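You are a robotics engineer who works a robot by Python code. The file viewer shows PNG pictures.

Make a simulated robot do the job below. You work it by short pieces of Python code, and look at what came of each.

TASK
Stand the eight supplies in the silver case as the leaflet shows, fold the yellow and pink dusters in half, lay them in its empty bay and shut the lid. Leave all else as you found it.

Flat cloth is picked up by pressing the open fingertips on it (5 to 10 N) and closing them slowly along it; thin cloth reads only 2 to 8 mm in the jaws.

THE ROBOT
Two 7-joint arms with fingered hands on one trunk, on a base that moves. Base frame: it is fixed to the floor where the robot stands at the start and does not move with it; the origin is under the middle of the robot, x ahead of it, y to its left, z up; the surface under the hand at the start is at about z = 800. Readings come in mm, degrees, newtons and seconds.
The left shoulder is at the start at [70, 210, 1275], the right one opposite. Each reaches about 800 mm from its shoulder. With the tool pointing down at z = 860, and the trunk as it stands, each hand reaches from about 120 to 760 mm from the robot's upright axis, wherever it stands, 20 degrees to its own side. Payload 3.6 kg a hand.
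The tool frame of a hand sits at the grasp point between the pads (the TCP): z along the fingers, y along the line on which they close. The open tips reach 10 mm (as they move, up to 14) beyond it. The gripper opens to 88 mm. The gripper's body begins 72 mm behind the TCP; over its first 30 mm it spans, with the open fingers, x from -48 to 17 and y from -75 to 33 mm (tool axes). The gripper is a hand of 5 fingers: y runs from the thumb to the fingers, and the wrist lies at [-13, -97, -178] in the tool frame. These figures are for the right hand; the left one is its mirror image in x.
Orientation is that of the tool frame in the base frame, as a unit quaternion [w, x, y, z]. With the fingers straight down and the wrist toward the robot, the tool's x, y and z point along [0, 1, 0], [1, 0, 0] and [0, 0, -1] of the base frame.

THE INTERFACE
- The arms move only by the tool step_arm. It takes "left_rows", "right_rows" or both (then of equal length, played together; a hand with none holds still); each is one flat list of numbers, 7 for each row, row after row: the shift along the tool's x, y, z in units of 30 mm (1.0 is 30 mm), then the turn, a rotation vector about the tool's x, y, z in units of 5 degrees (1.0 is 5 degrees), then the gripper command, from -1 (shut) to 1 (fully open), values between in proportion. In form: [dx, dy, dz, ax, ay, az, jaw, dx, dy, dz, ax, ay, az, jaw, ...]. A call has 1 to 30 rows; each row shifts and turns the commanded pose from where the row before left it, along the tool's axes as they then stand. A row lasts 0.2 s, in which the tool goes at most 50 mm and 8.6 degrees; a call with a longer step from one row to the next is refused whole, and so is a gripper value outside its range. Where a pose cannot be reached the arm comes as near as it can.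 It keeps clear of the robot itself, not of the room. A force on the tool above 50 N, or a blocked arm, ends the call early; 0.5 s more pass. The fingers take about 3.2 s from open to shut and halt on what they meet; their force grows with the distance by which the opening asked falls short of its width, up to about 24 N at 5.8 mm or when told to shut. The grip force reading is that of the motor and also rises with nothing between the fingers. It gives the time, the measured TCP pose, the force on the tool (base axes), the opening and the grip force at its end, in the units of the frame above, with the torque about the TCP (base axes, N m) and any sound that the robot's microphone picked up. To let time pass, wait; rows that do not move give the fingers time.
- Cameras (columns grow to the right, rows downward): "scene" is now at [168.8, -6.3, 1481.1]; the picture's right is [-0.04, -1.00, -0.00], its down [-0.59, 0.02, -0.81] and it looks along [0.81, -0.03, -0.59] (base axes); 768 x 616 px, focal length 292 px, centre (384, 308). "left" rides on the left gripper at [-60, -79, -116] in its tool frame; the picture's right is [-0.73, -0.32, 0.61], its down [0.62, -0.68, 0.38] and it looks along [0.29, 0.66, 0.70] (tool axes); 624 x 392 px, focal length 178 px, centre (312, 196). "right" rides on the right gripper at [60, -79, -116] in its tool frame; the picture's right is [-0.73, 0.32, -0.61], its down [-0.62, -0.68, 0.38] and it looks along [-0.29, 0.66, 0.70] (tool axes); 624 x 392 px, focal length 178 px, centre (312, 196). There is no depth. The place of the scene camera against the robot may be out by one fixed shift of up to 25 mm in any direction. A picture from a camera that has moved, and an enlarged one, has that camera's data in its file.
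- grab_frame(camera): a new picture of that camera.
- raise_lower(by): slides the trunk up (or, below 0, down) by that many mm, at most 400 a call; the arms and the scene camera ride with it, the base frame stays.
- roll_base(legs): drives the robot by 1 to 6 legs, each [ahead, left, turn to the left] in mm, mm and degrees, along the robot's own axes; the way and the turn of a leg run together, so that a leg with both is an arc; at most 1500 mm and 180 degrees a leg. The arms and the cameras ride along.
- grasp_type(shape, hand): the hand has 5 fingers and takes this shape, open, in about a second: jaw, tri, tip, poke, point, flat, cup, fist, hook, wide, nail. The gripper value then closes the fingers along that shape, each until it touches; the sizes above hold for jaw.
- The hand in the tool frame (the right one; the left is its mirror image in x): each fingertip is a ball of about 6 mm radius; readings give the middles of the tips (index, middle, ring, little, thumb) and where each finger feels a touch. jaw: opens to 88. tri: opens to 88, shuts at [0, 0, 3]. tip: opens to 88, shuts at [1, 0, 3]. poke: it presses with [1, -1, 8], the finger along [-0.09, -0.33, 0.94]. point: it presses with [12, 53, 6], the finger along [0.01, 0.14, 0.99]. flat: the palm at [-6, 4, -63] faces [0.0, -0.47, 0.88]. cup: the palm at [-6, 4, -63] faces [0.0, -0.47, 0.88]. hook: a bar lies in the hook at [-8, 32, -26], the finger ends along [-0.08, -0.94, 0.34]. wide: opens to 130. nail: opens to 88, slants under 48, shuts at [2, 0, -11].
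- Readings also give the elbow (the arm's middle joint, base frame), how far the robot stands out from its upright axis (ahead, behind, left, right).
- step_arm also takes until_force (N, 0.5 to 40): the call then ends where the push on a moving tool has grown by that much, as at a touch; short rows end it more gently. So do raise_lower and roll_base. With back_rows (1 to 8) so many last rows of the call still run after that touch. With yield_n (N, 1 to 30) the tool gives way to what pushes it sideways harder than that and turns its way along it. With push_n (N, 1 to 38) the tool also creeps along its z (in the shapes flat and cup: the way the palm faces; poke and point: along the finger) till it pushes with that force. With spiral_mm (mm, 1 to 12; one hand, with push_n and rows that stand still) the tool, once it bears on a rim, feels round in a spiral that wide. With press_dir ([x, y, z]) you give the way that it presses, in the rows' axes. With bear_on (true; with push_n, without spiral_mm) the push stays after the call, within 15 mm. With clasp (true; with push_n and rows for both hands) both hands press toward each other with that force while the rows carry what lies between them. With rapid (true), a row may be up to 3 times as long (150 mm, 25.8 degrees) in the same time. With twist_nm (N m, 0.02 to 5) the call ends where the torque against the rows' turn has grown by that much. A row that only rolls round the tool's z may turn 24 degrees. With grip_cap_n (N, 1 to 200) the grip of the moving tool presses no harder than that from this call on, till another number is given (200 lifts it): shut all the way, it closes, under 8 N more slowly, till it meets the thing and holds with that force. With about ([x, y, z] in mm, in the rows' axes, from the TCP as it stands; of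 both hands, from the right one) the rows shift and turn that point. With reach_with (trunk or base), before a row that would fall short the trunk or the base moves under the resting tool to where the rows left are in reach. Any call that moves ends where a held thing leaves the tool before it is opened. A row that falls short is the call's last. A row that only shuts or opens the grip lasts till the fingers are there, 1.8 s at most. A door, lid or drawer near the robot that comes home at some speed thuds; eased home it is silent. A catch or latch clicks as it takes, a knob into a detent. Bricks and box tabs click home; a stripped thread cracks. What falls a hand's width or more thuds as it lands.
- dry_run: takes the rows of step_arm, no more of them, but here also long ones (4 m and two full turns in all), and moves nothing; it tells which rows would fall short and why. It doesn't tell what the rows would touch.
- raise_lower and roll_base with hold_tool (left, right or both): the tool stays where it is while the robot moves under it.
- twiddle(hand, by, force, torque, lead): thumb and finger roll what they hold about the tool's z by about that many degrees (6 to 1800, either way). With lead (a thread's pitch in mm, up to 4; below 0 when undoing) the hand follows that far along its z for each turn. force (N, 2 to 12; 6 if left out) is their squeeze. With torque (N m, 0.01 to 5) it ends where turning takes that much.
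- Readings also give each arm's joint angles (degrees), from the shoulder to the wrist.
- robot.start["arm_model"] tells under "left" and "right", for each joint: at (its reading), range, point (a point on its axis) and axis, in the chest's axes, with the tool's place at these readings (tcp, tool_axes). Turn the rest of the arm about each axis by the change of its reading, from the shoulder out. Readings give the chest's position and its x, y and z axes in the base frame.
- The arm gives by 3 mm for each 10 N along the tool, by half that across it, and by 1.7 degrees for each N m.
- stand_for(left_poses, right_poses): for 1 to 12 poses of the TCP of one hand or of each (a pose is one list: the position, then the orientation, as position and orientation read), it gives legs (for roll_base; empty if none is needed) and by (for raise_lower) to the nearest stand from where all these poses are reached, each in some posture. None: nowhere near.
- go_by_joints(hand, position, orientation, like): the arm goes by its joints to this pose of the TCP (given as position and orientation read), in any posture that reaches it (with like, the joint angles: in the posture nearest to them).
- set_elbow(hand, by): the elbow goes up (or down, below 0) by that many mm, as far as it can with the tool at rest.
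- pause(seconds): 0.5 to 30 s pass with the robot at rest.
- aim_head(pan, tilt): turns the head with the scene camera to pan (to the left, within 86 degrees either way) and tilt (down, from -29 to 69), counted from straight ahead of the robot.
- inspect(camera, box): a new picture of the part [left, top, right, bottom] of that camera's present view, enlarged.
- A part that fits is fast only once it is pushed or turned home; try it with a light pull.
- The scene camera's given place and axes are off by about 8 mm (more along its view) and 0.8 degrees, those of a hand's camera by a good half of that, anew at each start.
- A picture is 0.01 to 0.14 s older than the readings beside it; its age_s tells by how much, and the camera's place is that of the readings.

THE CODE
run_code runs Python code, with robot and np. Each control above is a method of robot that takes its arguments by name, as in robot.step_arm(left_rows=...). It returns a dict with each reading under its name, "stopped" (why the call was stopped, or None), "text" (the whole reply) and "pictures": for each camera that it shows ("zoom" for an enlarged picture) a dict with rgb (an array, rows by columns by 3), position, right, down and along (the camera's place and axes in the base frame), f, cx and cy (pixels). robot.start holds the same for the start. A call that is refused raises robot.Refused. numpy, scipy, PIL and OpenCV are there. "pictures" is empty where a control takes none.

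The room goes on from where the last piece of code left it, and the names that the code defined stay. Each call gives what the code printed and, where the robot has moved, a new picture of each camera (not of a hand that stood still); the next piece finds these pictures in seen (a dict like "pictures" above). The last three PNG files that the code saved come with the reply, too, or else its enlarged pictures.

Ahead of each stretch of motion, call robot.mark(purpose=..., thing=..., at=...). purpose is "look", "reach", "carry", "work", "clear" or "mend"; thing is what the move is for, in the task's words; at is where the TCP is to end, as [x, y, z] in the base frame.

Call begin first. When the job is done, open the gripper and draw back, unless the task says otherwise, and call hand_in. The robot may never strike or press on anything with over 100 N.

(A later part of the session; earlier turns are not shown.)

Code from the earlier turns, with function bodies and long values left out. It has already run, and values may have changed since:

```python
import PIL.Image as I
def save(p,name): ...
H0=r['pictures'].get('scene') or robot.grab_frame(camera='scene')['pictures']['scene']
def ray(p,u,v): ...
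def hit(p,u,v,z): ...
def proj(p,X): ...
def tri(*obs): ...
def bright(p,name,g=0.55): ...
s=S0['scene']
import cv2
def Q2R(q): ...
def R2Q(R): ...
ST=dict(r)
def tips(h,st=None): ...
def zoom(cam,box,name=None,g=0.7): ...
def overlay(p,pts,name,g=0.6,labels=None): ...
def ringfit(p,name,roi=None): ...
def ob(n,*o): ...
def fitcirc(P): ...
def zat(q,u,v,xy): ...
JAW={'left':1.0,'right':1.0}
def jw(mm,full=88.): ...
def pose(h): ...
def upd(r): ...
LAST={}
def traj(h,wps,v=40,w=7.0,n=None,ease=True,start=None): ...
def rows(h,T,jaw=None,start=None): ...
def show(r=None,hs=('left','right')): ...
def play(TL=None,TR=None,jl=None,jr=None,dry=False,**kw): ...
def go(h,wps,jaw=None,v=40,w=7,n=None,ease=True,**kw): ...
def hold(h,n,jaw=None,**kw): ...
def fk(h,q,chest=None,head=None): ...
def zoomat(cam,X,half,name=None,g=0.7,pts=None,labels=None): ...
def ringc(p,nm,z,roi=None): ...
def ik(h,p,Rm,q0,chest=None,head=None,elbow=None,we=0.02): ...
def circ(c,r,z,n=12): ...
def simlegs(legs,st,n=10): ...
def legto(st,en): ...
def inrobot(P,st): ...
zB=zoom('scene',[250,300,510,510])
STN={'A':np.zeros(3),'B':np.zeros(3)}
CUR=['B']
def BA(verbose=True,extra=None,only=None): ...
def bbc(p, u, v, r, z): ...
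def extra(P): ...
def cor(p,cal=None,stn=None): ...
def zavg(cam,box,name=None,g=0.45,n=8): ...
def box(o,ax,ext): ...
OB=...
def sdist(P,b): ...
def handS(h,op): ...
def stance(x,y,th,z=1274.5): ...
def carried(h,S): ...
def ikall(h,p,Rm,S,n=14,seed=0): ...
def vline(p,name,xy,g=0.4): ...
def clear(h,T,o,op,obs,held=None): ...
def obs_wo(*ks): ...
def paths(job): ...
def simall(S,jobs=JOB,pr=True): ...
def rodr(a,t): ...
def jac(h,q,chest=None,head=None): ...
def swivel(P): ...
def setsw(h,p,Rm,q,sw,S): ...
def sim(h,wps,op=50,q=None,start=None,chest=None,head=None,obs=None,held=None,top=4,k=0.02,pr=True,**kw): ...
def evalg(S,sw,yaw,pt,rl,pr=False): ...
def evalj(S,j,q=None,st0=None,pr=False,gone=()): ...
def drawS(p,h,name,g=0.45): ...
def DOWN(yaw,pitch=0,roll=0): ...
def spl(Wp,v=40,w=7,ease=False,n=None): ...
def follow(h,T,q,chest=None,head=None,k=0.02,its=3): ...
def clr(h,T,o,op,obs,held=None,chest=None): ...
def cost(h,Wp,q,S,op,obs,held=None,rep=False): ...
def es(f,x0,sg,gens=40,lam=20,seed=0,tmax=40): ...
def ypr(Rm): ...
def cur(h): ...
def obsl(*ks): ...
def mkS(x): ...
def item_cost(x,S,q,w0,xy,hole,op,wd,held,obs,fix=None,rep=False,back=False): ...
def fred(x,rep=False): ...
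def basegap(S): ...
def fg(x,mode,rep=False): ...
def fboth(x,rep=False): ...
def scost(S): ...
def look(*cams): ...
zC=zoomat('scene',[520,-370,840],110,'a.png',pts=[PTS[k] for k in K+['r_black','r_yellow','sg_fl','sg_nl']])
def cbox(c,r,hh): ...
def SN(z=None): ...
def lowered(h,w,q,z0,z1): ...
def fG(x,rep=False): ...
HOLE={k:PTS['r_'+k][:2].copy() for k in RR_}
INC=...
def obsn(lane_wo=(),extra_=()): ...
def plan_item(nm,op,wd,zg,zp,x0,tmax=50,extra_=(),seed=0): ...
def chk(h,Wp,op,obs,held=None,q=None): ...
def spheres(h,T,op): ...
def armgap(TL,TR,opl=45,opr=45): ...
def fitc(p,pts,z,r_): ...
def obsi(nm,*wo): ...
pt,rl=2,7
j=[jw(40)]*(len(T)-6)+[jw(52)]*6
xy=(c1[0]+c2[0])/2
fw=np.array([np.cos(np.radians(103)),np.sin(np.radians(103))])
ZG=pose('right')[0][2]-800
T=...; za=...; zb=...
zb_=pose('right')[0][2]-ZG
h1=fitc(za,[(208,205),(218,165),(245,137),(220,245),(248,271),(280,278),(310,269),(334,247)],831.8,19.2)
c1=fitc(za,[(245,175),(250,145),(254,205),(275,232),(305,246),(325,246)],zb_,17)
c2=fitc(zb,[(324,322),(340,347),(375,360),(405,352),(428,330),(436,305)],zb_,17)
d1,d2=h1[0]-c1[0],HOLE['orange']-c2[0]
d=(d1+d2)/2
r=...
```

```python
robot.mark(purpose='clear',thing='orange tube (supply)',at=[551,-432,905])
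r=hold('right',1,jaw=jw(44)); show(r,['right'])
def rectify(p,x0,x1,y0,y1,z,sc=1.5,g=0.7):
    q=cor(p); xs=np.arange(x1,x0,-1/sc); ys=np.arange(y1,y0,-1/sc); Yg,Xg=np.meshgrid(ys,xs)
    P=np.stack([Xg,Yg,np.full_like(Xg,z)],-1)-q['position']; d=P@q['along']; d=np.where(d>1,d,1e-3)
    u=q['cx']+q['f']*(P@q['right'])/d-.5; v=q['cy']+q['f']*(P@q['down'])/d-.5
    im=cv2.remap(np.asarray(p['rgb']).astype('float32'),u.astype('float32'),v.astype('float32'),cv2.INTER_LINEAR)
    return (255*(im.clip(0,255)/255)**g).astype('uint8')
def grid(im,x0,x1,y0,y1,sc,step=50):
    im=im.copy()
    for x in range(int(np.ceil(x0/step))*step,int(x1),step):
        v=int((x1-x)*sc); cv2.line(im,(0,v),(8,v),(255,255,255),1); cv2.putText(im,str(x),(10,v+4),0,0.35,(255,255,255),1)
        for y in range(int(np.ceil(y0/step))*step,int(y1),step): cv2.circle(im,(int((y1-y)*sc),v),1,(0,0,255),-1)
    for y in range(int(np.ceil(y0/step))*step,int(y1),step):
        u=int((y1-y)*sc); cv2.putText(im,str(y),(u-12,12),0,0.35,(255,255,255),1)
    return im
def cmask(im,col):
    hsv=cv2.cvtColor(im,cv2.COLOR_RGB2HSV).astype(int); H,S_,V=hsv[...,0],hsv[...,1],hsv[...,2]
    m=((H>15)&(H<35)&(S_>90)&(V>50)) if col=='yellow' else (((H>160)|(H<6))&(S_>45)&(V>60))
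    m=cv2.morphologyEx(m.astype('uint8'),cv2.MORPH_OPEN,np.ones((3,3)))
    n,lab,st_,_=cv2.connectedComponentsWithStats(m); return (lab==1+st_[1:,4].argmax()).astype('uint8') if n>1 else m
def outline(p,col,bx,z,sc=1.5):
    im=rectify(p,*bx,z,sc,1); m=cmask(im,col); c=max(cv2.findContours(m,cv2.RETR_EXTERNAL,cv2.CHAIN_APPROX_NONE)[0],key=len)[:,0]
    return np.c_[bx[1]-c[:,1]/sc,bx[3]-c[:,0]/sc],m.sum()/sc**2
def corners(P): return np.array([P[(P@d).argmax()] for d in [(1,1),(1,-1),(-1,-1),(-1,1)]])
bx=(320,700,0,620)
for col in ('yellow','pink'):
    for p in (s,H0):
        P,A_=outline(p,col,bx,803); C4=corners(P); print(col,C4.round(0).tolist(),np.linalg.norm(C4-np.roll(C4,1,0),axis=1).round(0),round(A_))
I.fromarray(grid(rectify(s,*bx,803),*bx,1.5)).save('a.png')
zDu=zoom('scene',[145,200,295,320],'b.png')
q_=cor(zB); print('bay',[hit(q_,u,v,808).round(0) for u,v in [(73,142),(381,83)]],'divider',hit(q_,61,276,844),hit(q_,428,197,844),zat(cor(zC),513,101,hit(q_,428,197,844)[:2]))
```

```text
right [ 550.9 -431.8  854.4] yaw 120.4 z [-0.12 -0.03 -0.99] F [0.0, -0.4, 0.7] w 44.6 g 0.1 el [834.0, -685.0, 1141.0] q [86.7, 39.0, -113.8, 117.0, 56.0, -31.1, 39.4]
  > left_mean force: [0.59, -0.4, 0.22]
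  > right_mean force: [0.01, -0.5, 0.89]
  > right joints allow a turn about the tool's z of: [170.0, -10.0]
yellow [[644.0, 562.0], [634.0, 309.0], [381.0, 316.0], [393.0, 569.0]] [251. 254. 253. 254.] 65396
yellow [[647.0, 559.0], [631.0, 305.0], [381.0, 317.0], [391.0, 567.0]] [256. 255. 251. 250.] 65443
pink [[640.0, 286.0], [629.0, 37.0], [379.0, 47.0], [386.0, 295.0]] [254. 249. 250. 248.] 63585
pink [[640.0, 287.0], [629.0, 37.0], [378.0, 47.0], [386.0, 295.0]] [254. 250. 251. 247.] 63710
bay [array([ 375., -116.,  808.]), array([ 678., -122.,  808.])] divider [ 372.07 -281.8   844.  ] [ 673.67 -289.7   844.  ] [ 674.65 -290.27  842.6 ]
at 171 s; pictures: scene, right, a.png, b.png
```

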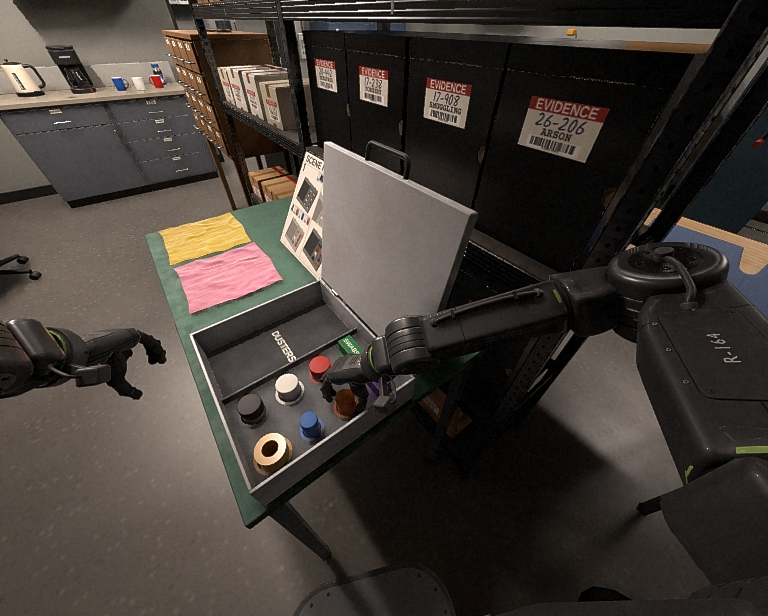

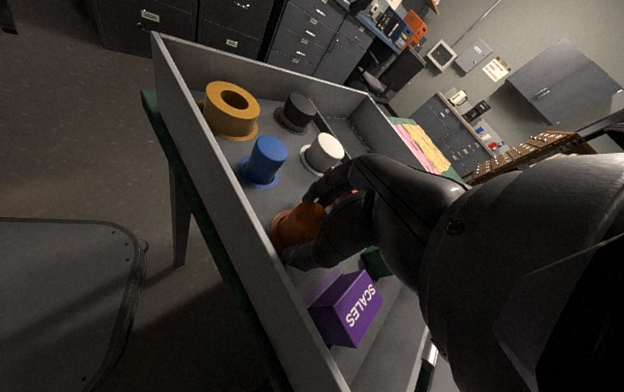

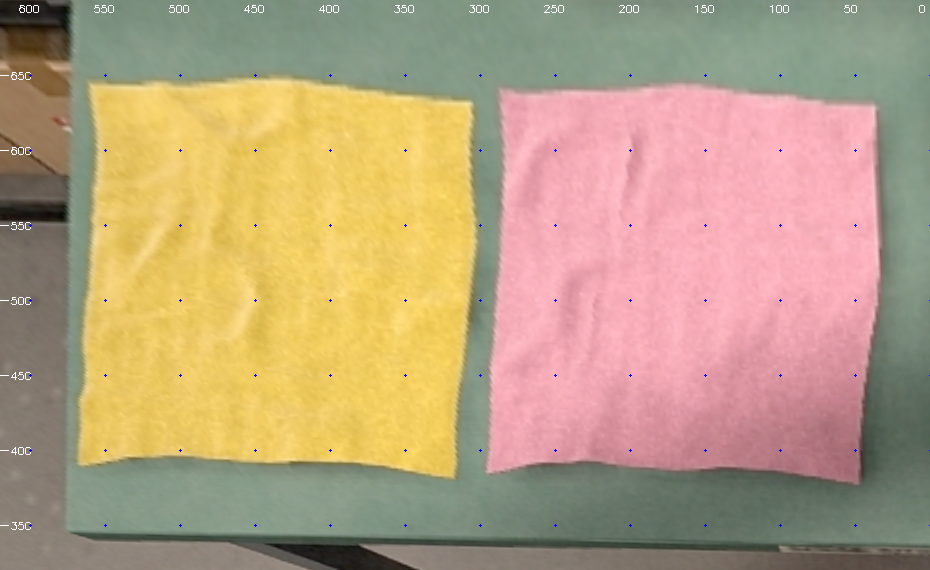

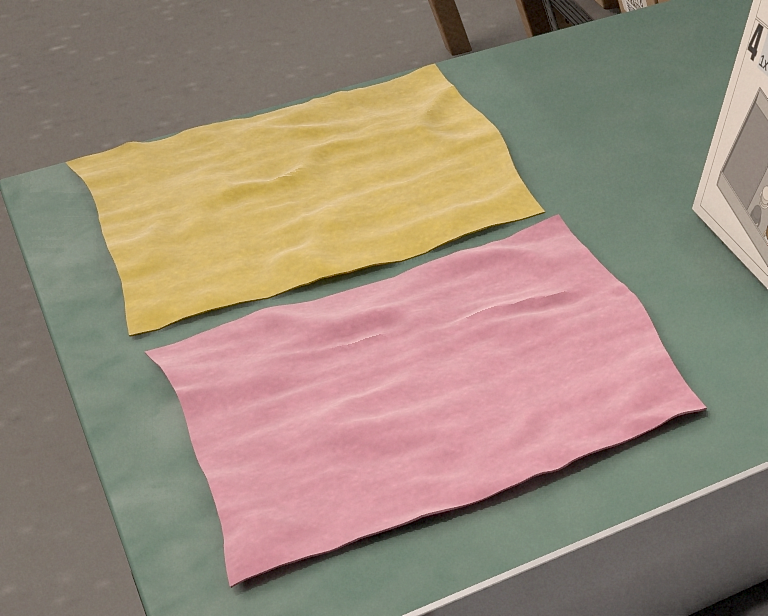

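```python
w=cur('right'); r=play(TR=spl([w,[w[0],w[1],900,120.4,2,6],[w[0]-5,w[1]-5,945,124,0,0]],v=30,ease=True)); show(r,['right'])
zAll=zoom('scene',[225,320,415,500],'a.png')
def drivecheck(legs,obs):
    st=ST['robot x, y, heading']; P=[];rad=[]
    for h in ('left','right'):
        A_,r_=spheres(h,[pose(h)],ST[h+'_width']); P.append(A_[0]); rad.append(r_)
    P=np.vstack(P); rad=np.concatenate(rad); P0=(P-[st[0],st[1],0])@rodr((0,0,1),np.radians(st[2])); best={}
    for k in simlegs(legs,st,20):
        X=P0@rodr((0,0,1),np.radians(k[2])).T+[k[0],k[1],0]
        for n,b_ in obs.items(): best[n]=min(best.get(n,1e9),round((sdist(X,b_)-rad).min()))
        best['base']=min(best.get('base',1e9),round(basegap(stance(*k))))
    return sorted(best.items(),key=lambda x:x[1])[:6]
st=ST['robot x, y, heading']
LG=[legto(st,(20,-540,0)),legto((20,-540,0),(45,438,0))]; print(LG,drivecheck(LG,{**OB,**INC}))
LG2=[legto(st,(0,-560,0)),legto((0,-560,0),(45,438,0))]; print(LG2,drivecheck(LG2,{**OB,**INC}))
```

```text
right [ 545.8 -436.7  944.6] yaw 124.0 z [ 0. -0. -1.] F [-0.2, 0.4, 0.0] w 44.6 g 0.0 el [832.0, -683.0, 1207.0] q [100.3, 38.5, -110.8, 125.2, 66.0, -41.5, 37.0]
  > right joints allow a turn about the tool's z of: [170.0, -130.0]
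[[-149.38297034100773, 409.62246960350456, -63.2], [25.0, 978.0, 0.0]] [('base', 52), ('wallR', 57), ('wallL', 60), ('blue', 68), ('lid', 72), ('black', 72)]
[[-178.34324197459304, 402.72315971512757, -63.2], [45.0, 998.0, 0.0]] [('base', 53), ('wallR', 57), ('wallL', 58), ('wallF', 66), ('blue', 70), ('black', 72)]
at 173 s; pictures: scene, right, a.png
```

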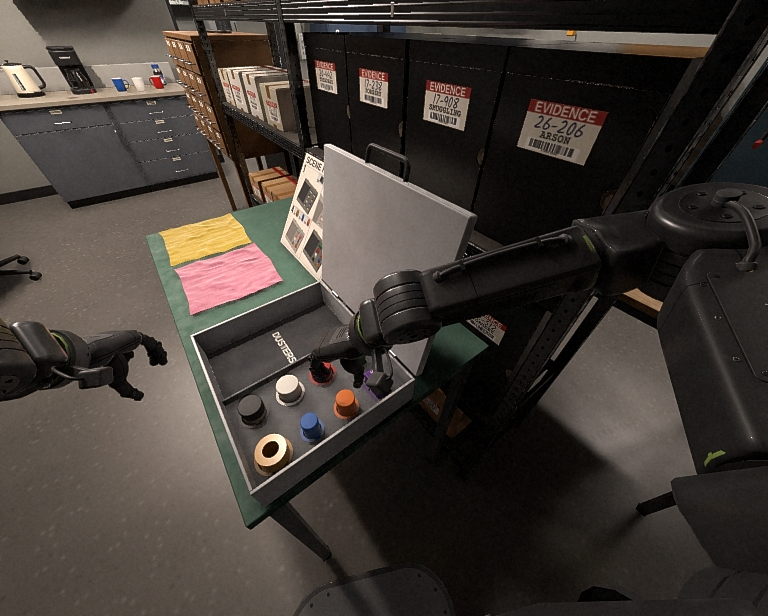

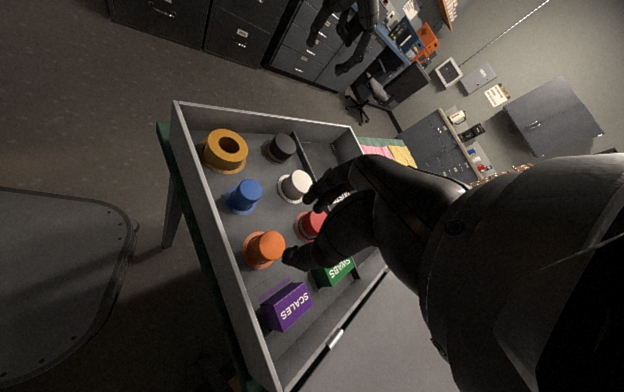

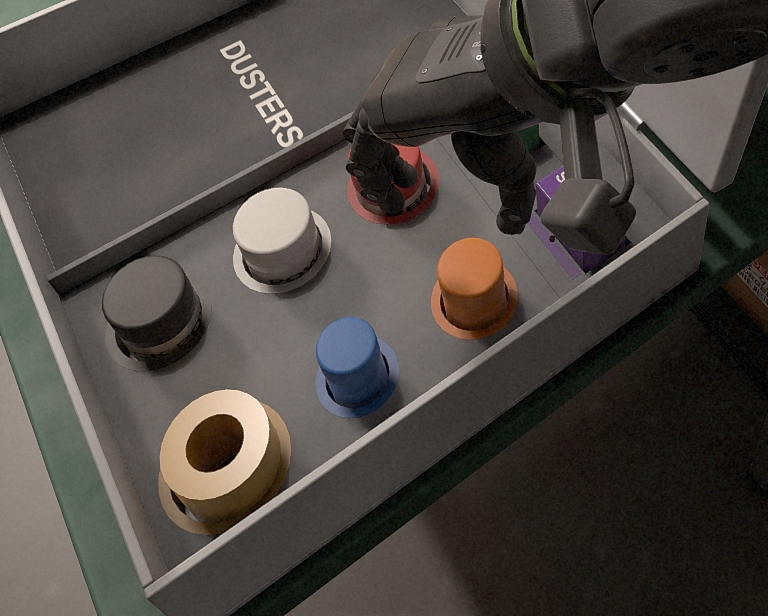

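```python
robot.mark(purpose='reach',thing='yellow duster',at=[460,420,945])
r=upd(robot.roll_base(legs=LG2)); show(r); print(ST['robot x, y, heading'],ST['chest position'])
STN['D']=np.zeros(3); CUR[0]='D'
look('scene','left','right')
bx=(320,720,20,640)
I.fromarray(grid(rectify(LAST['scene'],*bx,803),*bx,1.5)).save('a.png')
I.fromarray(grid(rectify(LAST['left'],*bx,803,g=.55),*bx,1.5)).save('b.png')
I.fromarray(grid(rectify(LAST['right'],*bx,803),*bx,1.5)).save('c.png')
```

```text
left [532.5 689.8 965.4] yaw -8.6 z [-0.  0. -1.] F [0.7, -0.7, 0.4] w 47.5 g 0.1 el [235.1, 928.0, 1169.0] q [90.9, 78.8, -96.4, 129.5, -121.7, 60.2, -127.9]
right [480.7 403.2 944.7] yaw 59.8 z [ 0. -0. -1.] F [-0.7, 0.1, 0.8] w 44.6 g 0.0 el [383.0, 39.0, 1206.0] q [100.4, 38.6, -110.8, 125.2, 66.1, -41.5, 37.0]
  > cut short: leg 1
[68.3, 426.4, -1.4] [69.2, 425.4, 1170.2]
at 182 s; pictures: scene, right, left, a.png, b.png, c.png
```

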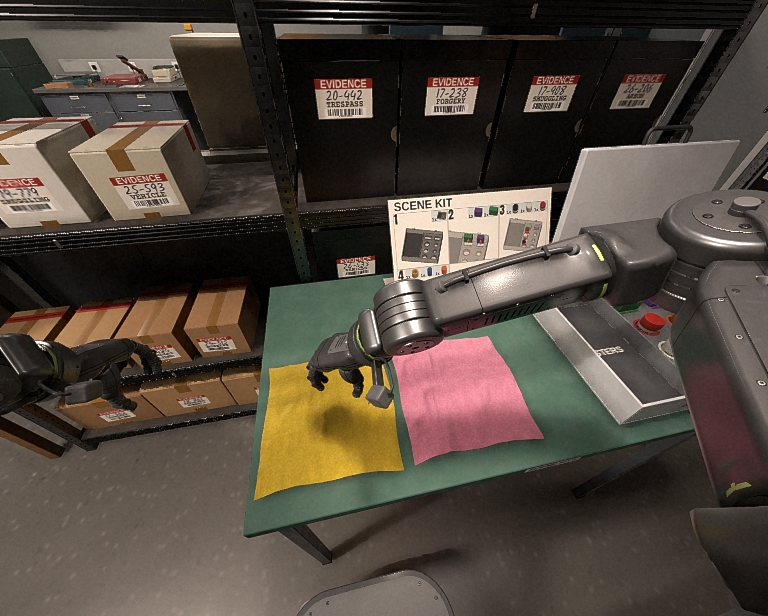

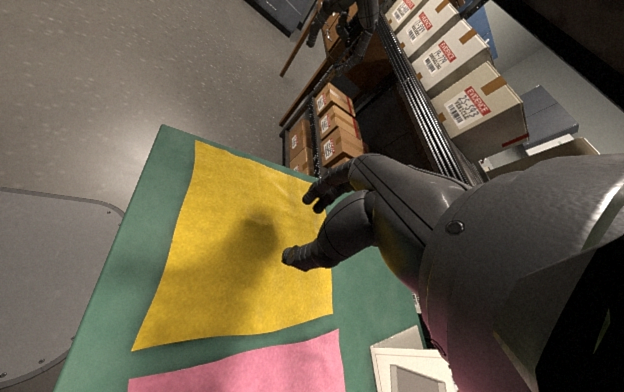

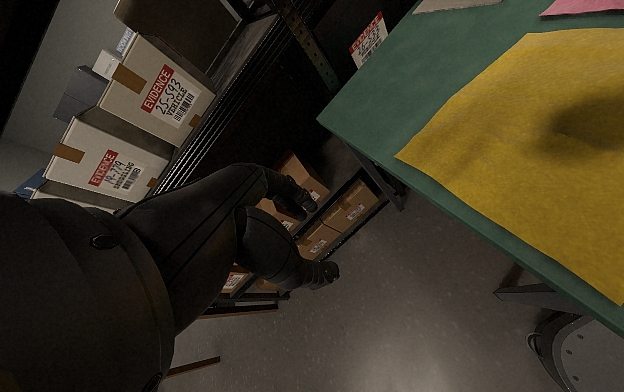

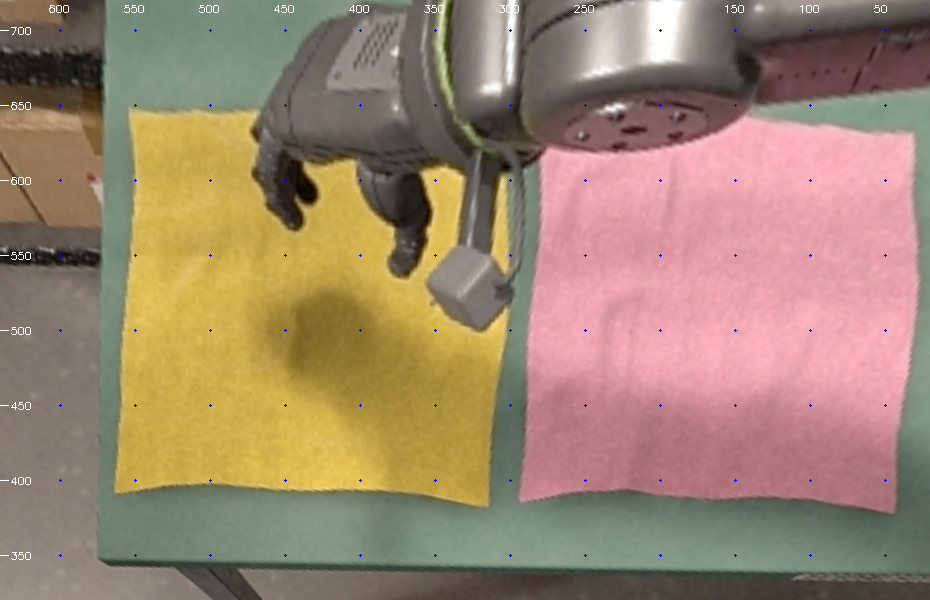

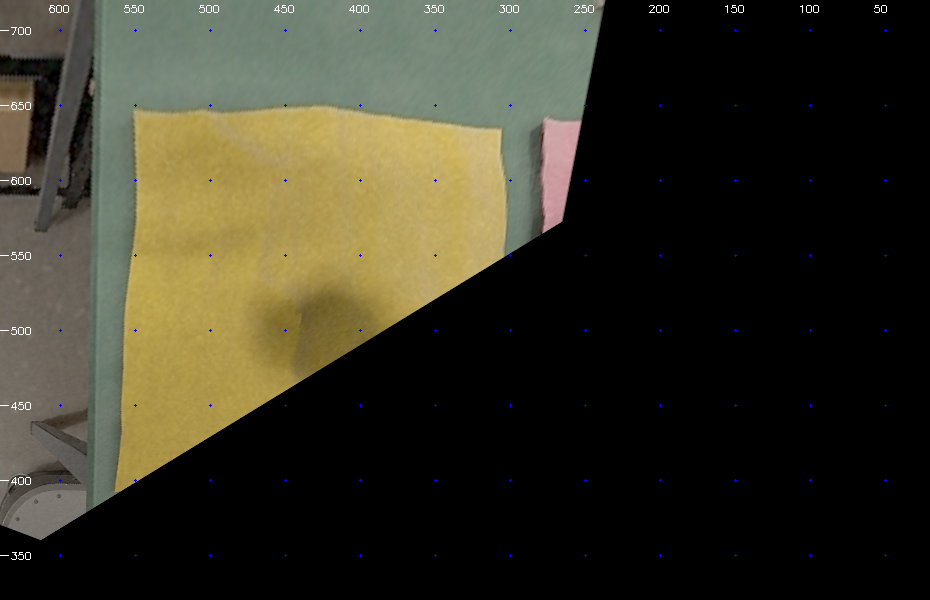

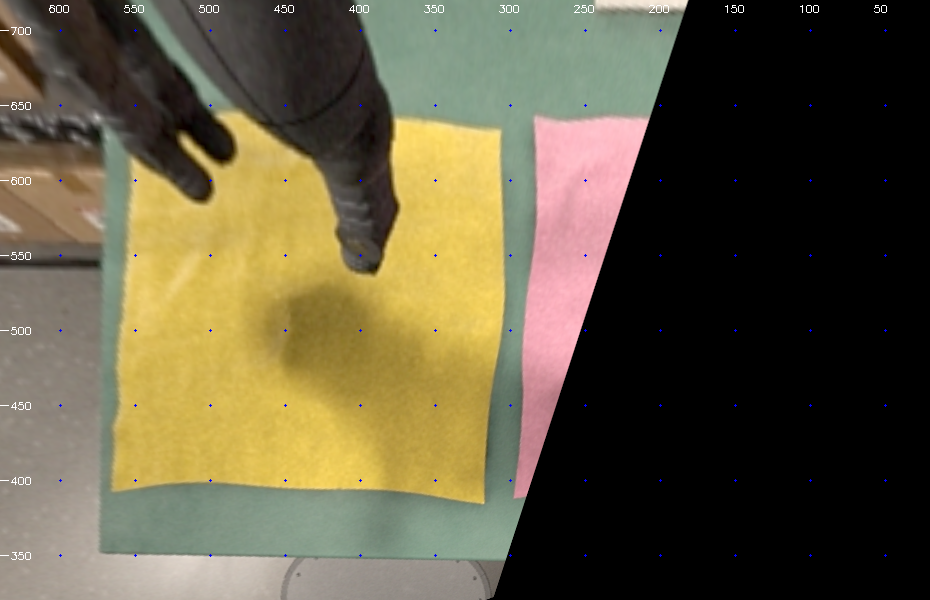

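```python
PN=np.array([423,439.]); PF=np.array([620,430.5]); HD=-2.4
WR=[cur('right'),[PN[0]+5,PN[1]-5,870,85,0,0],[*PN,822,90+HD,0,0]]
WL=[cur('left'),[600,520,915,-62,0,0],[PF[0],PF[1]+5,860,-90,0,0],[*PF,822,-90+HD,0,0]]
oC={k:OB[k] for k in ['leaf','leaf2','leaf3','lid','wallL','wallF','wallB','beam']}
chk('right',WR,34,oC); chk('left',WL,34,oC)
TL=spl(WL,ease=True); TR=spl(WR,ease=True,n=len(TL)); print(armgap(TL,TR,34,34)); r=play(TL,TR,dry=True)
```

```text
n 5 err 1 jm [ 70.  52.  28.  19.  92.  43. 143.] dq 8 q [  86.   29. -119.  116.   67.  -27.    7.] el [ 408.   84. 1136.] 
       [(100, 'self', 'upper', 0), (261, 'wallL', 'elbow', 4), (263, 'wallF', 'elbow', 4), (282, 'leaf2', 'wrist', 4), (300, 'leaf', 'wrist', 4)]
   n 13 err 165 jm [75. 48. 38. 17. 44. 24.  1.] dq 11 q [  68.   25.  -84.   77.  -90.   50. -171.] el [ 413.  734. 1063.] 
       [(100, 'self', 'upper', 0), (168, 'leaf', 'knk', 12), (183, 'leaf2', 'knk', 12), (213, 'leaf3', 'mcp', 12), (268, 'beam', 'wrist', 12)]
[190. 179. 164. 150. 137. 126. 117. 107.  99.  95.  94.  95.  94.  90.
  88.]
15 left hand would fall short: row 8, 9, 10, 11, 12, 13, 14 (row 8: joint 7 at its end (1 is at the shoulder); short by 17.0 mm and 5.0 degrees; another posture of the arm reaches the last pose; with reach_with the robot looks for a place from which the rows are in reach)
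left fingertips at the last pose, as now bent (base frame): [[611.0, 403.0, 818.0], [625.0, 401.0, 818.0], [641.0, 436.0, 868.0], [651.0, 437.0, 874.0], [621.0, 462.0, 819.0]]
right fingertips at the last pose, as now bent (base frame): [[417.0, 468.0, 818.0], [431.0, 467.0, 818.0], [444.0, 433.0, 868.0], [454.0, 431.0, 874.0], [422.0, 411.0, 819.0]]
at 182 s; pictures: scene
```

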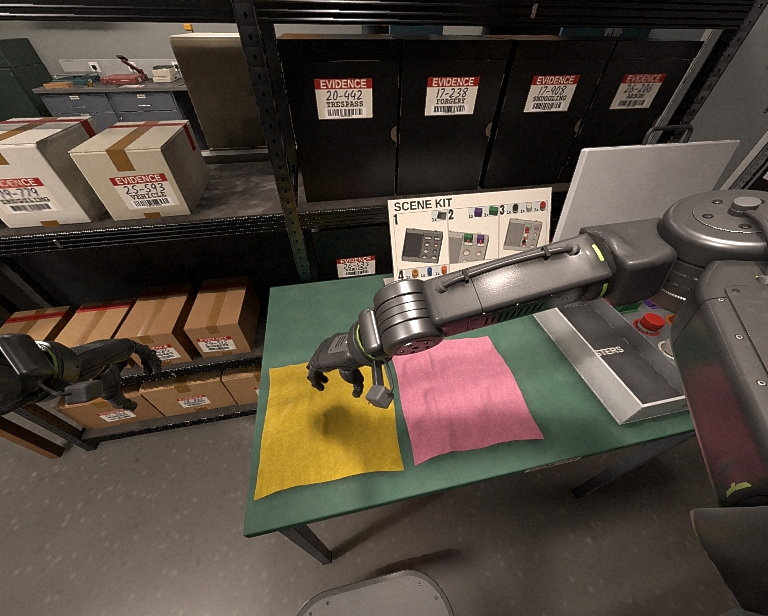

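```python
S=SN(); q0=np.array(ST['left_joint angles']); tgt=np.array([618,450,925.]); Rt=DOWN(-90)
def sph_q(h,q,op=47):
    t,Rm,J,_=jac(h,q,S['chest'],S['head']); nm,A_=handS(h,op)
    return np.vstack([A_[:,:3]@Rm.T+t,[J[3]+(J[5]-J[3])*f_ for f_ in (0,.25,.45,.65,.85)]]),np.r_[A_[:,3],64,52,42,40,40],t
Br,rb,_=sph_q('right',np.array(ST['right_joint angles']))
for seed in ([85,30,-95,85,100,-40,-45],[85,30,-95,85,-80,40,135]):
    q1=follow('left',[(tgt,Rt)]*8,seed,S['chest'],S['head'],k=0)[-1][0]; print(q1.round(0),(q1-q0).round(0))
    out=[]
    for f_ in np.linspace(0,1,11):
        A_,ra,t=sph_q('left',q0+(q1-q0)*f_); out.append((t.round(0).tolist(),round((np.linalg.norm(A_[:,None]-Br[None],axis=2)-ra[:,None]-rb[None]).min()),round((A_[:,2]-ra).min()),round(min((sdist(A_,b_)-ra).min() for b_ in oC.values()))))
    for o_ in out: print('   ',o_)
    chk('left',[[*tgt,-90,0,0],[*PF,812,-92,0,0],[*PF,965,-92,0,0]],34,oC,q=q1)
```

```text
[ 84.  29. -94.  78. 114. -56. -49.] [  -7.  -50.    3.  -51.  236. -116.   79.]
    ([532.0, 689.0, 967.0], 195, 956, 377)
    ([520.0, 605.0, 976.0], 142, 958, 385)
    ([526.0, 537.0, 1020.0], 88, 994, 360)
    ([560.0, 496.0, 1077.0], 89, 1028, 324)
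    ([618.0, 485.0, 1121.0], 122, 1048, 295)
    ([684.0, 498.0, 1133.0], 140, 1061, 272)
    ([738.0, 518.0, 1105.0], 155, 1045, 224)
    ([762.0, 531.0, 1047.0], 164, 1006, 193)
    ([745.0, 524.0, 981.0], 153, 957, 202)
    ([691.0, 494.0, 934.0], 120, 916, 212)
    ([618.0, 450.0, 925.0], 75, 914, 205)
   n 7 err 2 jm [ 83.  44.  53.  62.  50.  20. 111.] dq 7 q [ 87.  26. -90.  77. 114. -61. -48.] el [ 432.  738. 1154.] 
       [(100, 'self', 'upper', 0), (166, 'leaf', 'knk', 2), (183, 'leaf2', 'knk', 2), (213, 'leaf3', 'mcp', 2), (269, 'beam', 'wrist', 2)]
[ 84.  29. -94.  78. -66.  56. 131.] [ -7. -50.   3. -51.  56.  -4. 259.]
    ([532.0, 689.0, 967.0], 195, 956, 377)
    ([549.0, 659.0, 964.0], 181, 948, 359)
    ([571.0, 631.0, 965.0], 161, 942, 343)
    ([595.0, 608.0, 966.0], 149, 936, 333)
    ([618.0, 589.0, 964.0], 155, 927, 326)
    ([637.0, 574.0, 958.0], 146, 919, 305)
    ([649.0, 559.0, 949.0], 121, 912, 285)
    ([651.0, 542.0, 938.0], 96, 907, 279)
    ([645.0, 518.0, 928.0], 86, 904, 270)
    ([633.0, 488.0, 923.0], 72, 907, 238)
    ([618.0, 450.0, 925.0], 75, 914, 205)
   n 7 err 2 jm [82. 44. 52. 62. 97. 21. 40.] dq 7 q [ 88.  26. -92.  77. -64.  60. 132.] el [ 432.  738. 1161.] 
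       [(100, 'self', 'upper', 0), (166, 'leaf', 'knk', 2), (183, 'leaf2', 'knk', 2), (213, 'leaf3', 'mcp', 2), (269, 'beam', 'wrist', 2)]
at 182 s; pictures: none, as the robot has not moved
```

```python
robot.mark(purpose='reach',thing='yellow duster',at=[620,430.5,812])
r=upd(robot.go_by_joints(hand='left',position=[618.,450.,915.],orientation=R2Q(DOWN(-90)),like=[84,29,-94,78,-66,56,131])); show(r)
if not r['stopped']:
    WR=[cur('right'),[PN[0]+5,PN[1]-5,870,85,0,0],[*PN,824,90+HD,0,0]]
    WL=[cur('left'),[PF[0],PF[1]+3,862,-91,0,0],[*PF,824,-90+HD,0,0]]
    TR=spl(WR,v=30,ease=True); TL=spl(WL,ease=True,n=len(TR)); print(armgap(TL,TR,34,34)); r=play(TL,TR,dry=True)
    if 'every row' in r['text']:
        r=play(TL,TR,jl=jw(34),jr=jw(34)); show(r); print(ST['left_fingertips'],ST['right_fingertips'])
        look('scene','left','right'); bx=(340,700,260,600)
        for c,n in [('left','a.png'),('right','b.png')]:
            im=grid(rectify(LAST[c],*bx,802,sc=2,g=.6),*bx,2)
            for h in ('left','right'): p_=pose(h)[0]; cv2.drawMarker(im,(int((bx[3]-p_[1])*2),int((bx[1]-p_[0])*2)),(255,0,0),0,12,1)
            I.fromarray(im).save(n)
```

```text
left [617.8 450.4 915.2] yaw -89.9 z [-0. -0. -1.] F [0.1, -0.7, -0.2] w 47.5 g 0.0 el [423.0, 753.0, 1136.0] q [83.5, 29.3, -93.5, 78.7, -67.1, 55.2, 130.8]
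right [480.8 403.4 944.8] yaw 59.8 z [ 0. -0. -1.] F [-0.5, -0.1, 0.5] w 44.6 g 0.1 el [383.0, 39.0, 1206.0] q [100.5, 38.6, -110.7, 125.5, 66.1, -41.6, 37.1]
[78. 83. 79. 78. 81. 84. 87. 88.]
8 every row is in reach
left fingertips at the last pose, as now bent (base frame): [[612.0, 401.0, 820.0], [626.0, 400.0, 820.0], [641.0, 435.0, 870.0], [651.0, 436.0, 876.0], [622.0, 461.0, 821.0]]
right fingertips at the last pose, as now bent (base frame): [[417.0, 468.0, 820.0], [431.0, 467.0, 820.0], [443.0, 432.0, 870.0], [453.0, 431.0, 876.0], [421.0, 410.0, 821.0]]
left [620.3 430.5 823.7] yaw -92.4 z [-0. -0. -1.] F [-0.3, -0.4, -0.1] w 33.1 g 0.1 el [426.0, 716.0, 1085.0] q [73.9, 21.8, -94.5, 66.8, -67.3, 51.1, 120.0]
right [423.  439.4 823.8] yaw 87.5 z [ 0.  0. -1.] F [-0.3, -0.1, 0.5] w 33.7 g 0.0 el [410.0, 84.0, 1141.0] q [87.1, 28.5, -120.2, 116.9, 65.1, -26.5, 9.9]
  > left joints allow a turn about the tool's z of: [30.0, -20.0]
  > right joints allow a turn about the tool's z of: [60.0, 0.0]
[[-7.4, 23.8, 4.4], [6.9, 23.4, 4.2], [20.5, -5.9, -47.0], [31.0, -6.1, -52.3], [0.6, -23.9, 1.9]] [[6.9, 23.0, 4.1], [-7.0, 23.0, 3.2], [-20.7, -5.9, -45.6], [-30.8, -7.7, -51.7], [-0.5, -23.7, 3.5]]
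at 189 s; pictures: scene, right, left, a.png, b.png
```

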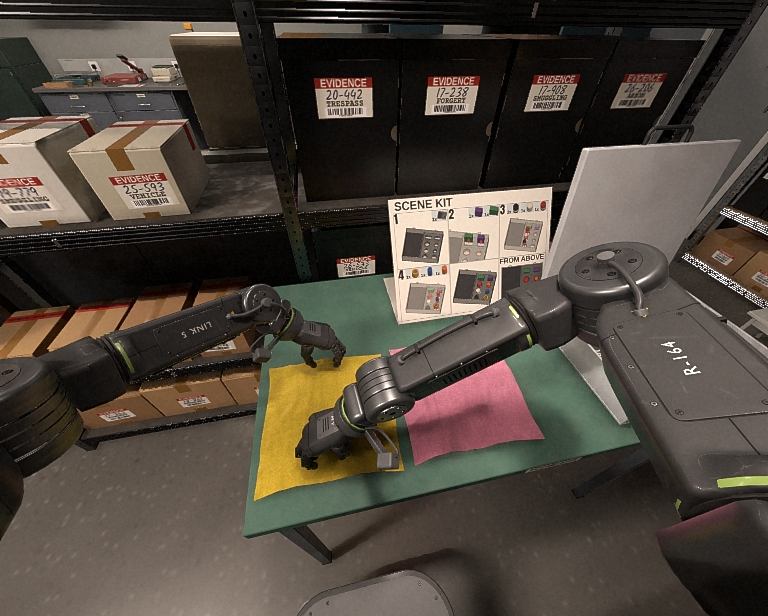

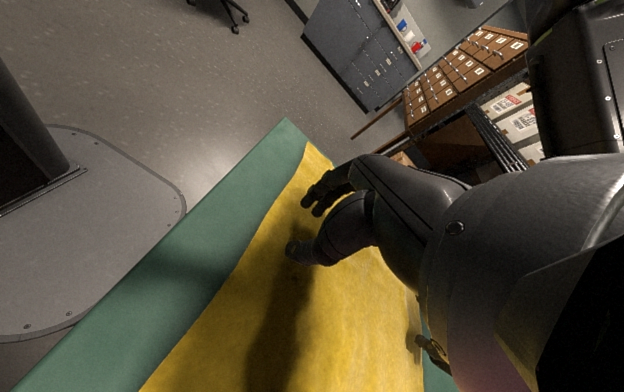

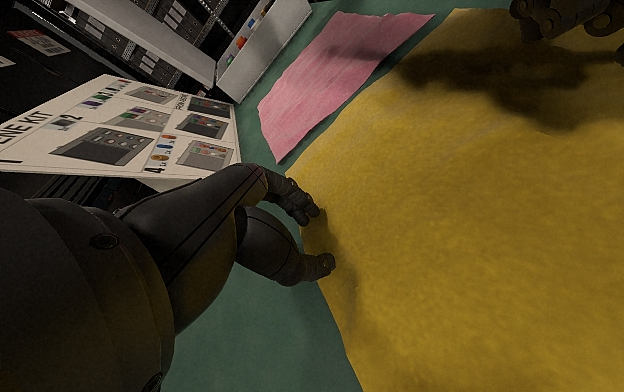

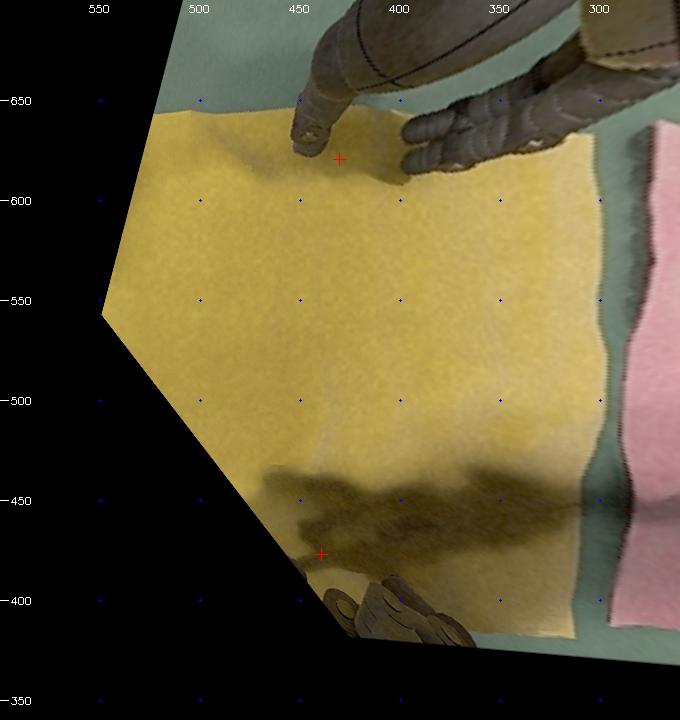

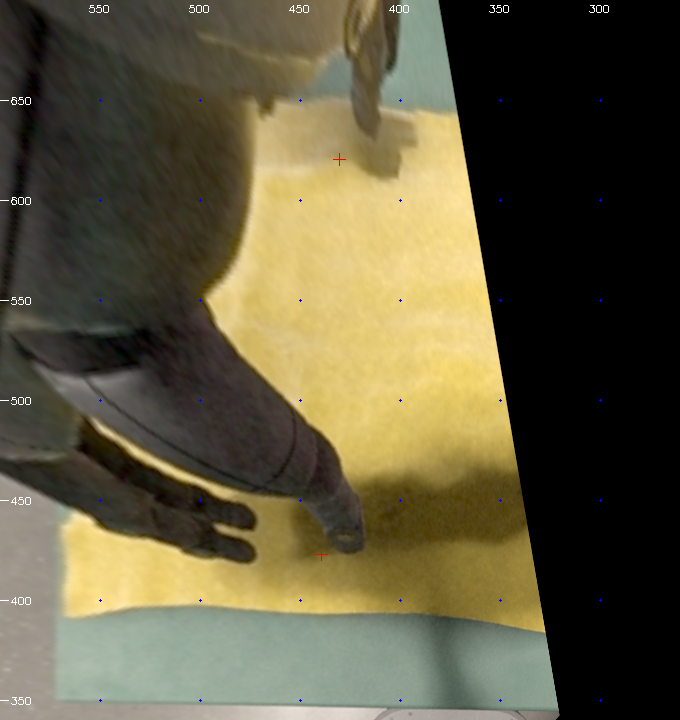

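```python
robot.mark(purpose='work',thing='yellow duster (pinch up to fold)',at=[620,430.5,811])
def rr(dz,j): return [0,0,dz/30,0,0,0,j]
a_=rr(7,jw(34))+rr(0,jw(34))*5
r=upd(robot.step_arm(left_rows=a_,right_rows=a_,push_n=7,grip_cap_n=200)); show(r); print(ST['left_fingertips'],ST['right_fingertips'])
```

```text
left [620.3 429.6 810.2] yaw -92.4 z [-0. -0. -1.] F [-0.9, -0.8, 6.5] w 35.2 g 0.1 el [425.0, 710.0, 1077.0] q [72.3, 20.8, -94.3, 64.4, -67.2, 50.6, 118.2]
right [422.5 439.6 810.8] yaw 87.4 z [ 0.    0.01 -1.  ] F [0.7, -0.4, 6.9] w 34.2 g 0.1 el [410.0, 86.0, 1130.0] q [85.0, 28.1, -120.4, 115.2, 63.5, -25.9, 9.7]
  > left_mean force: [0.11, -0.52, 4.81]
  > right_mean force: [0.34, -0.05, 3.33]
  > left joints allow a turn about the tool's z of: [30.0, -30.0]
  > right joints allow a turn about the tool's z of: [60.0, 0.0]
[[-7.8, 22.5, 2.3], [6.4, 23.2, 3.6], [20.5, -5.9, -47.0], [31.0, -6.1, -52.3], [0.2, -23.7, 2.5]] [[6.9, 23.0, 4.1], [-7.0, 23.0, 3.2], [-20.7, -5.9, -45.6], [-30.8, -7.7, -51.7], [-0.5, -23.7, 3.5]]
at 191 s; pictures: scene, right, left
```

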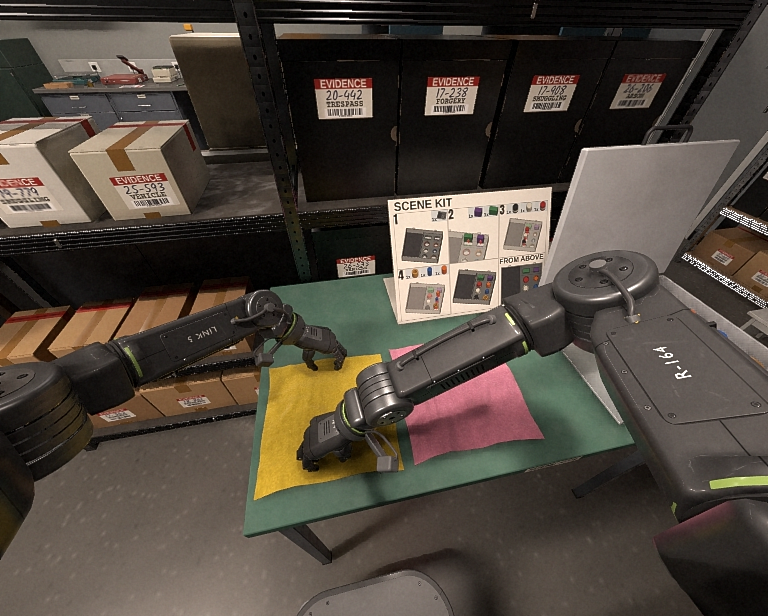

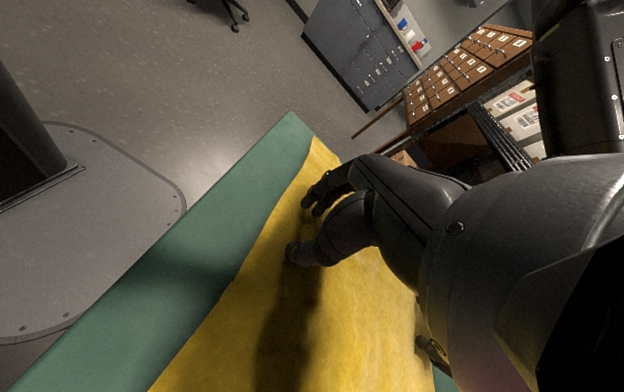

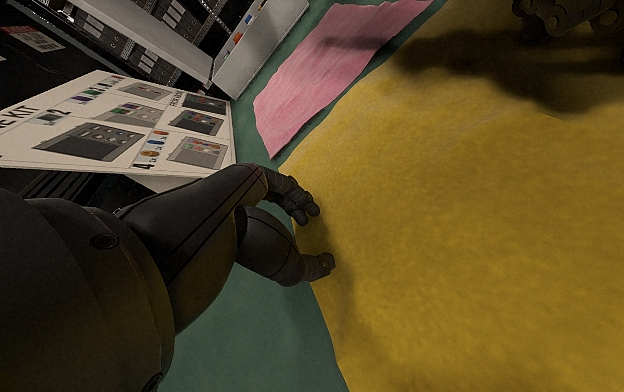

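```python
print(ST['left_ft_torque'],ST['right_ft_torque'])
a_=[]
for o_ in list(np.linspace(31,0,9))+[0,0,0]: a_+=rr(0,jw(o_))
r=upd(robot.step_arm(left_rows=a_,right_rows=a_,push_n=7)); JAW.update(left=-1,right=-1); show(r); print(ST['left_fingertips'],ST['right_fingertips'])
zl_=zoomat('left',pose('left')[0],70,'a.png',g=.5); zr_=zoomat('right',pose('right')[0],70,'b.png',g=.55)
look('scene'); bx=(340,700,260,600); I.fromarray(grid(rectify(LAST['scene'],*bx,803,sc=2),*bx,2)).save('c.png')
```

```text
[0.15, -0.07, 0.03] [-0.04, -0.01, -0.01]
STOPPED stopped in row 6 (right hand): the held thing left the tool; the commanded pose is now the measured one
left [620.5 428.6 810.7] yaw -92.3 z [-0.   -0.01 -1.  ] F [0.4, -1.0, 3.8] w 10.9 g 0.1 el [424.0, 711.0, 1077.0] q [72.2, 20.9, -94.1, 64.7, -67.0, 50.4, 118.1]
right [422.7 440.5 809.1] yaw 87.4 z [ 0.    0.01 -1.  ] F [-0.3, 1.6, 4.5] w 9.5 g 22.9 el [410.0, 87.0, 1129.0] q [84.7, 28.0, -120.4, 115.1, 63.2, -25.9, 9.8]
  > left_mean force: [0.57, -1.68, 5.91]
  > right_mean force: [-0.12, -0.14, 5.88]
  > left joints allow a turn about the tool's z of: [30.0, -30.0]
  > right joints allow a turn about the tool's z of: [60.0, 0.0]
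  > stopped in row 6 (right hand): the held thing left the tool; the commanded pose is now the measured one
[[-6.8, 11.6, 3.7], [7.4, 10.8, 3.3], [20.5, -5.9, -47.0], [31.0, -6.1, -52.3], [-0.6, -12.3, 1.8]] [[6.2, 8.6, 1.6], [-7.5, 5.1, 0.1], [-21.0, -5.2, -48.9], [-30.5, -6.3, -55.2], [1.0, 4.0, -2.7]]
at 193 s; pictures: scene, right, left, a.png, b.png, c.png
```

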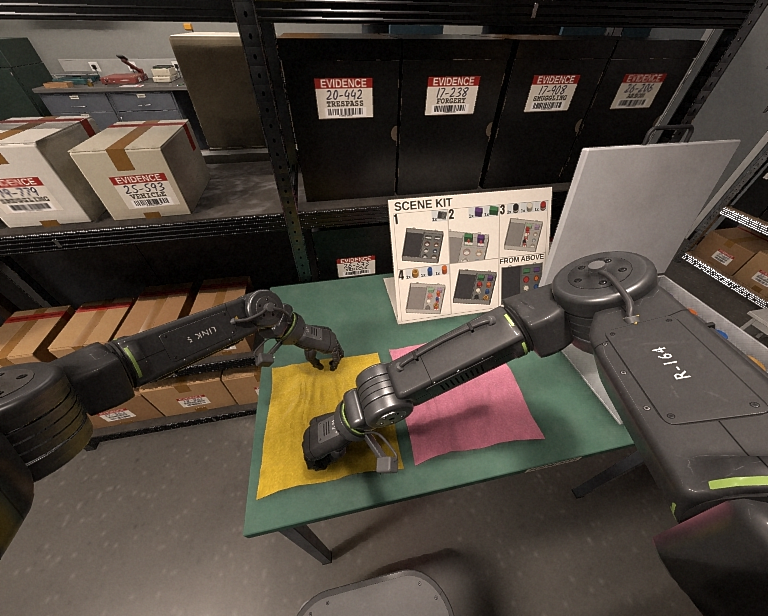

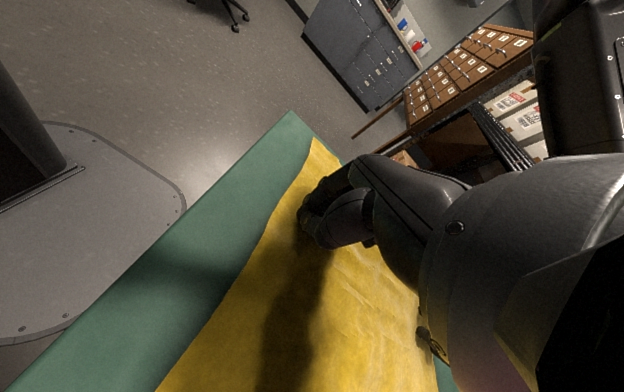

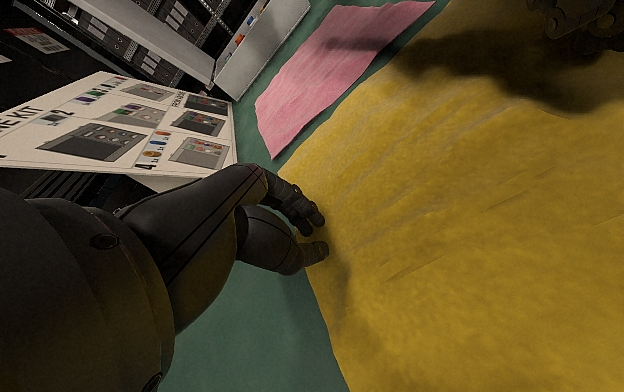

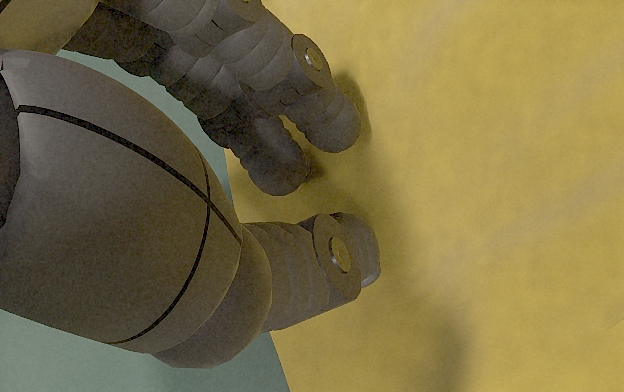

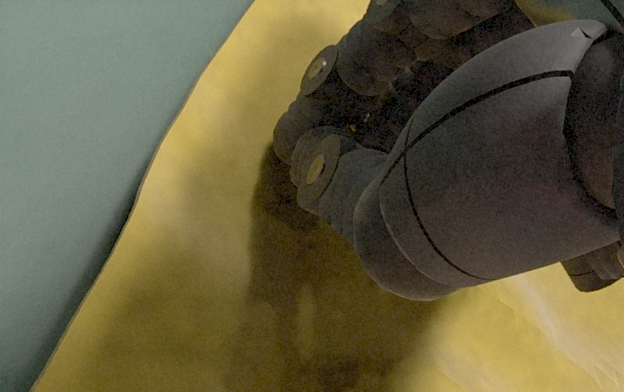

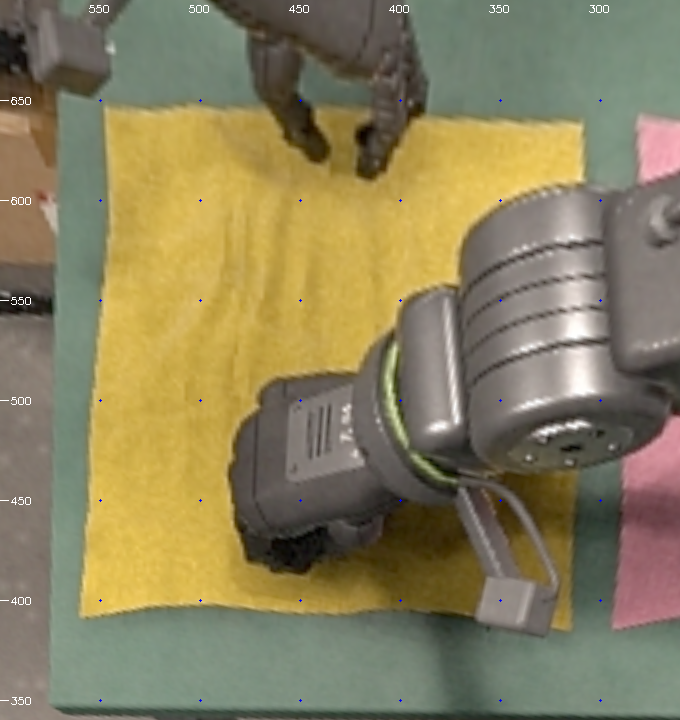

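```python
a_=[]
for o_ in [7,3,0,0,0]: a_+=rr(0,jw(o_))
r=upd(robot.step_arm(left_rows=a_,push_n=7)); show(r); print(ST['left_fingertips'],ST['right_fingertips'])
a_=rr(-6,-1)*4
r=upd(robot.step_arm(left_rows=a_,right_rows=a_)); show(r); print(ST['left_fingertips'],ST['right_fingertips'])
zl_=zoomat('left',pose('left')[0],70,'a.png',g=.5); zr_=zoomat('right',pose('right')[0],70,'b.png',g=.55)
zs_=zoomat('scene',[520,435,810],100,'c.png')
```

```text
STOPPED stopped in row 4 (left hand): the held thing left the tool; the commanded pose is now the measured one
left [621.2 427.2 810.4] yaw -92.3 z [ 0.   -0.01 -1.  ] F [0.2, -1.8, 5.7] w 0.0 g 0.1 el [425.0, 709.0, 1077.0] q [72.2, 20.5, -94.1, 64.3, -67.0, 50.4, 118.1]
right [422.5 439.9 810.9] yaw 87.4 z [ 0.  0. -1.] F [-0.9, -0.4, 4.0] w 13.3 g 0.1 el [410.0, 86.0, 1131.0] q [85.1, 28.0, -120.4, 115.3, 63.7, -26.0, 9.6]
  > left_mean force: [-0.67, -0.13, 4.89]
  > right_mean force: [0.92, -1.09, 6.84]
  > left joints allow a turn about the tool's z of: [30.0, -30.0]
  > stopped in row 4 (left hand): the held thing left the tool; the commanded pose is now the measured one
[[-8.0, 2.1, 4.3], [6.5, 2.0, 2.8], [20.5, -5.9, -47.0], [29.7, -6.3, -52.8], [0.0, -4.0, 2.8]] [[7.9, 14.1, 3.5], [-7.6, 11.8, 3.2], [-20.7, -6.4, -45.7], [-30.9, -7.3, -53.1], [0.1, -13.5, 2.3]]
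left [620.9 428.1 832.5] yaw -92.3 z [-0.   -0.01 -1.  ] F [0.3, -0.3, -0.4] w 0.0 g 2.9 el [427.0, 717.0, 1089.0] q [74.6, 22.0, -94.2, 67.5, -67.2, 51.4, 120.9]
right [423.  439.7 834.5] yaw 87.4 z [ 0.  0. -1.] F [-0.1, 0.7, -0.4] w 0.0 g 2.6 el [410.0, 82.0, 1147.0] q [88.2, 29.0, -119.4, 118.0, 66.5, -27.4, 9.6]
  > left joints allow a turn about the tool's z of: [30.0, -20.0]
  > right joints allow a turn about the tool's z of: [60.0, 0.0]
[[-8.2, 0.8, 3.3], [8.6, 0.7, 2.9], [20.4, -5.1, -51.3], [30.9, -6.3, -55.9], [-0.3, 1.0, 1.1]] [[7.0, 2.5, 2.7], [-7.8, 2.7, 4.3], [-20.0, -5.7, -49.0], [-31.1, -7.1, -54.1], [0.0, -4.6, 2.7]]
at 197 s; pictures: scene, right, left, a.png, b.png, c.png
```

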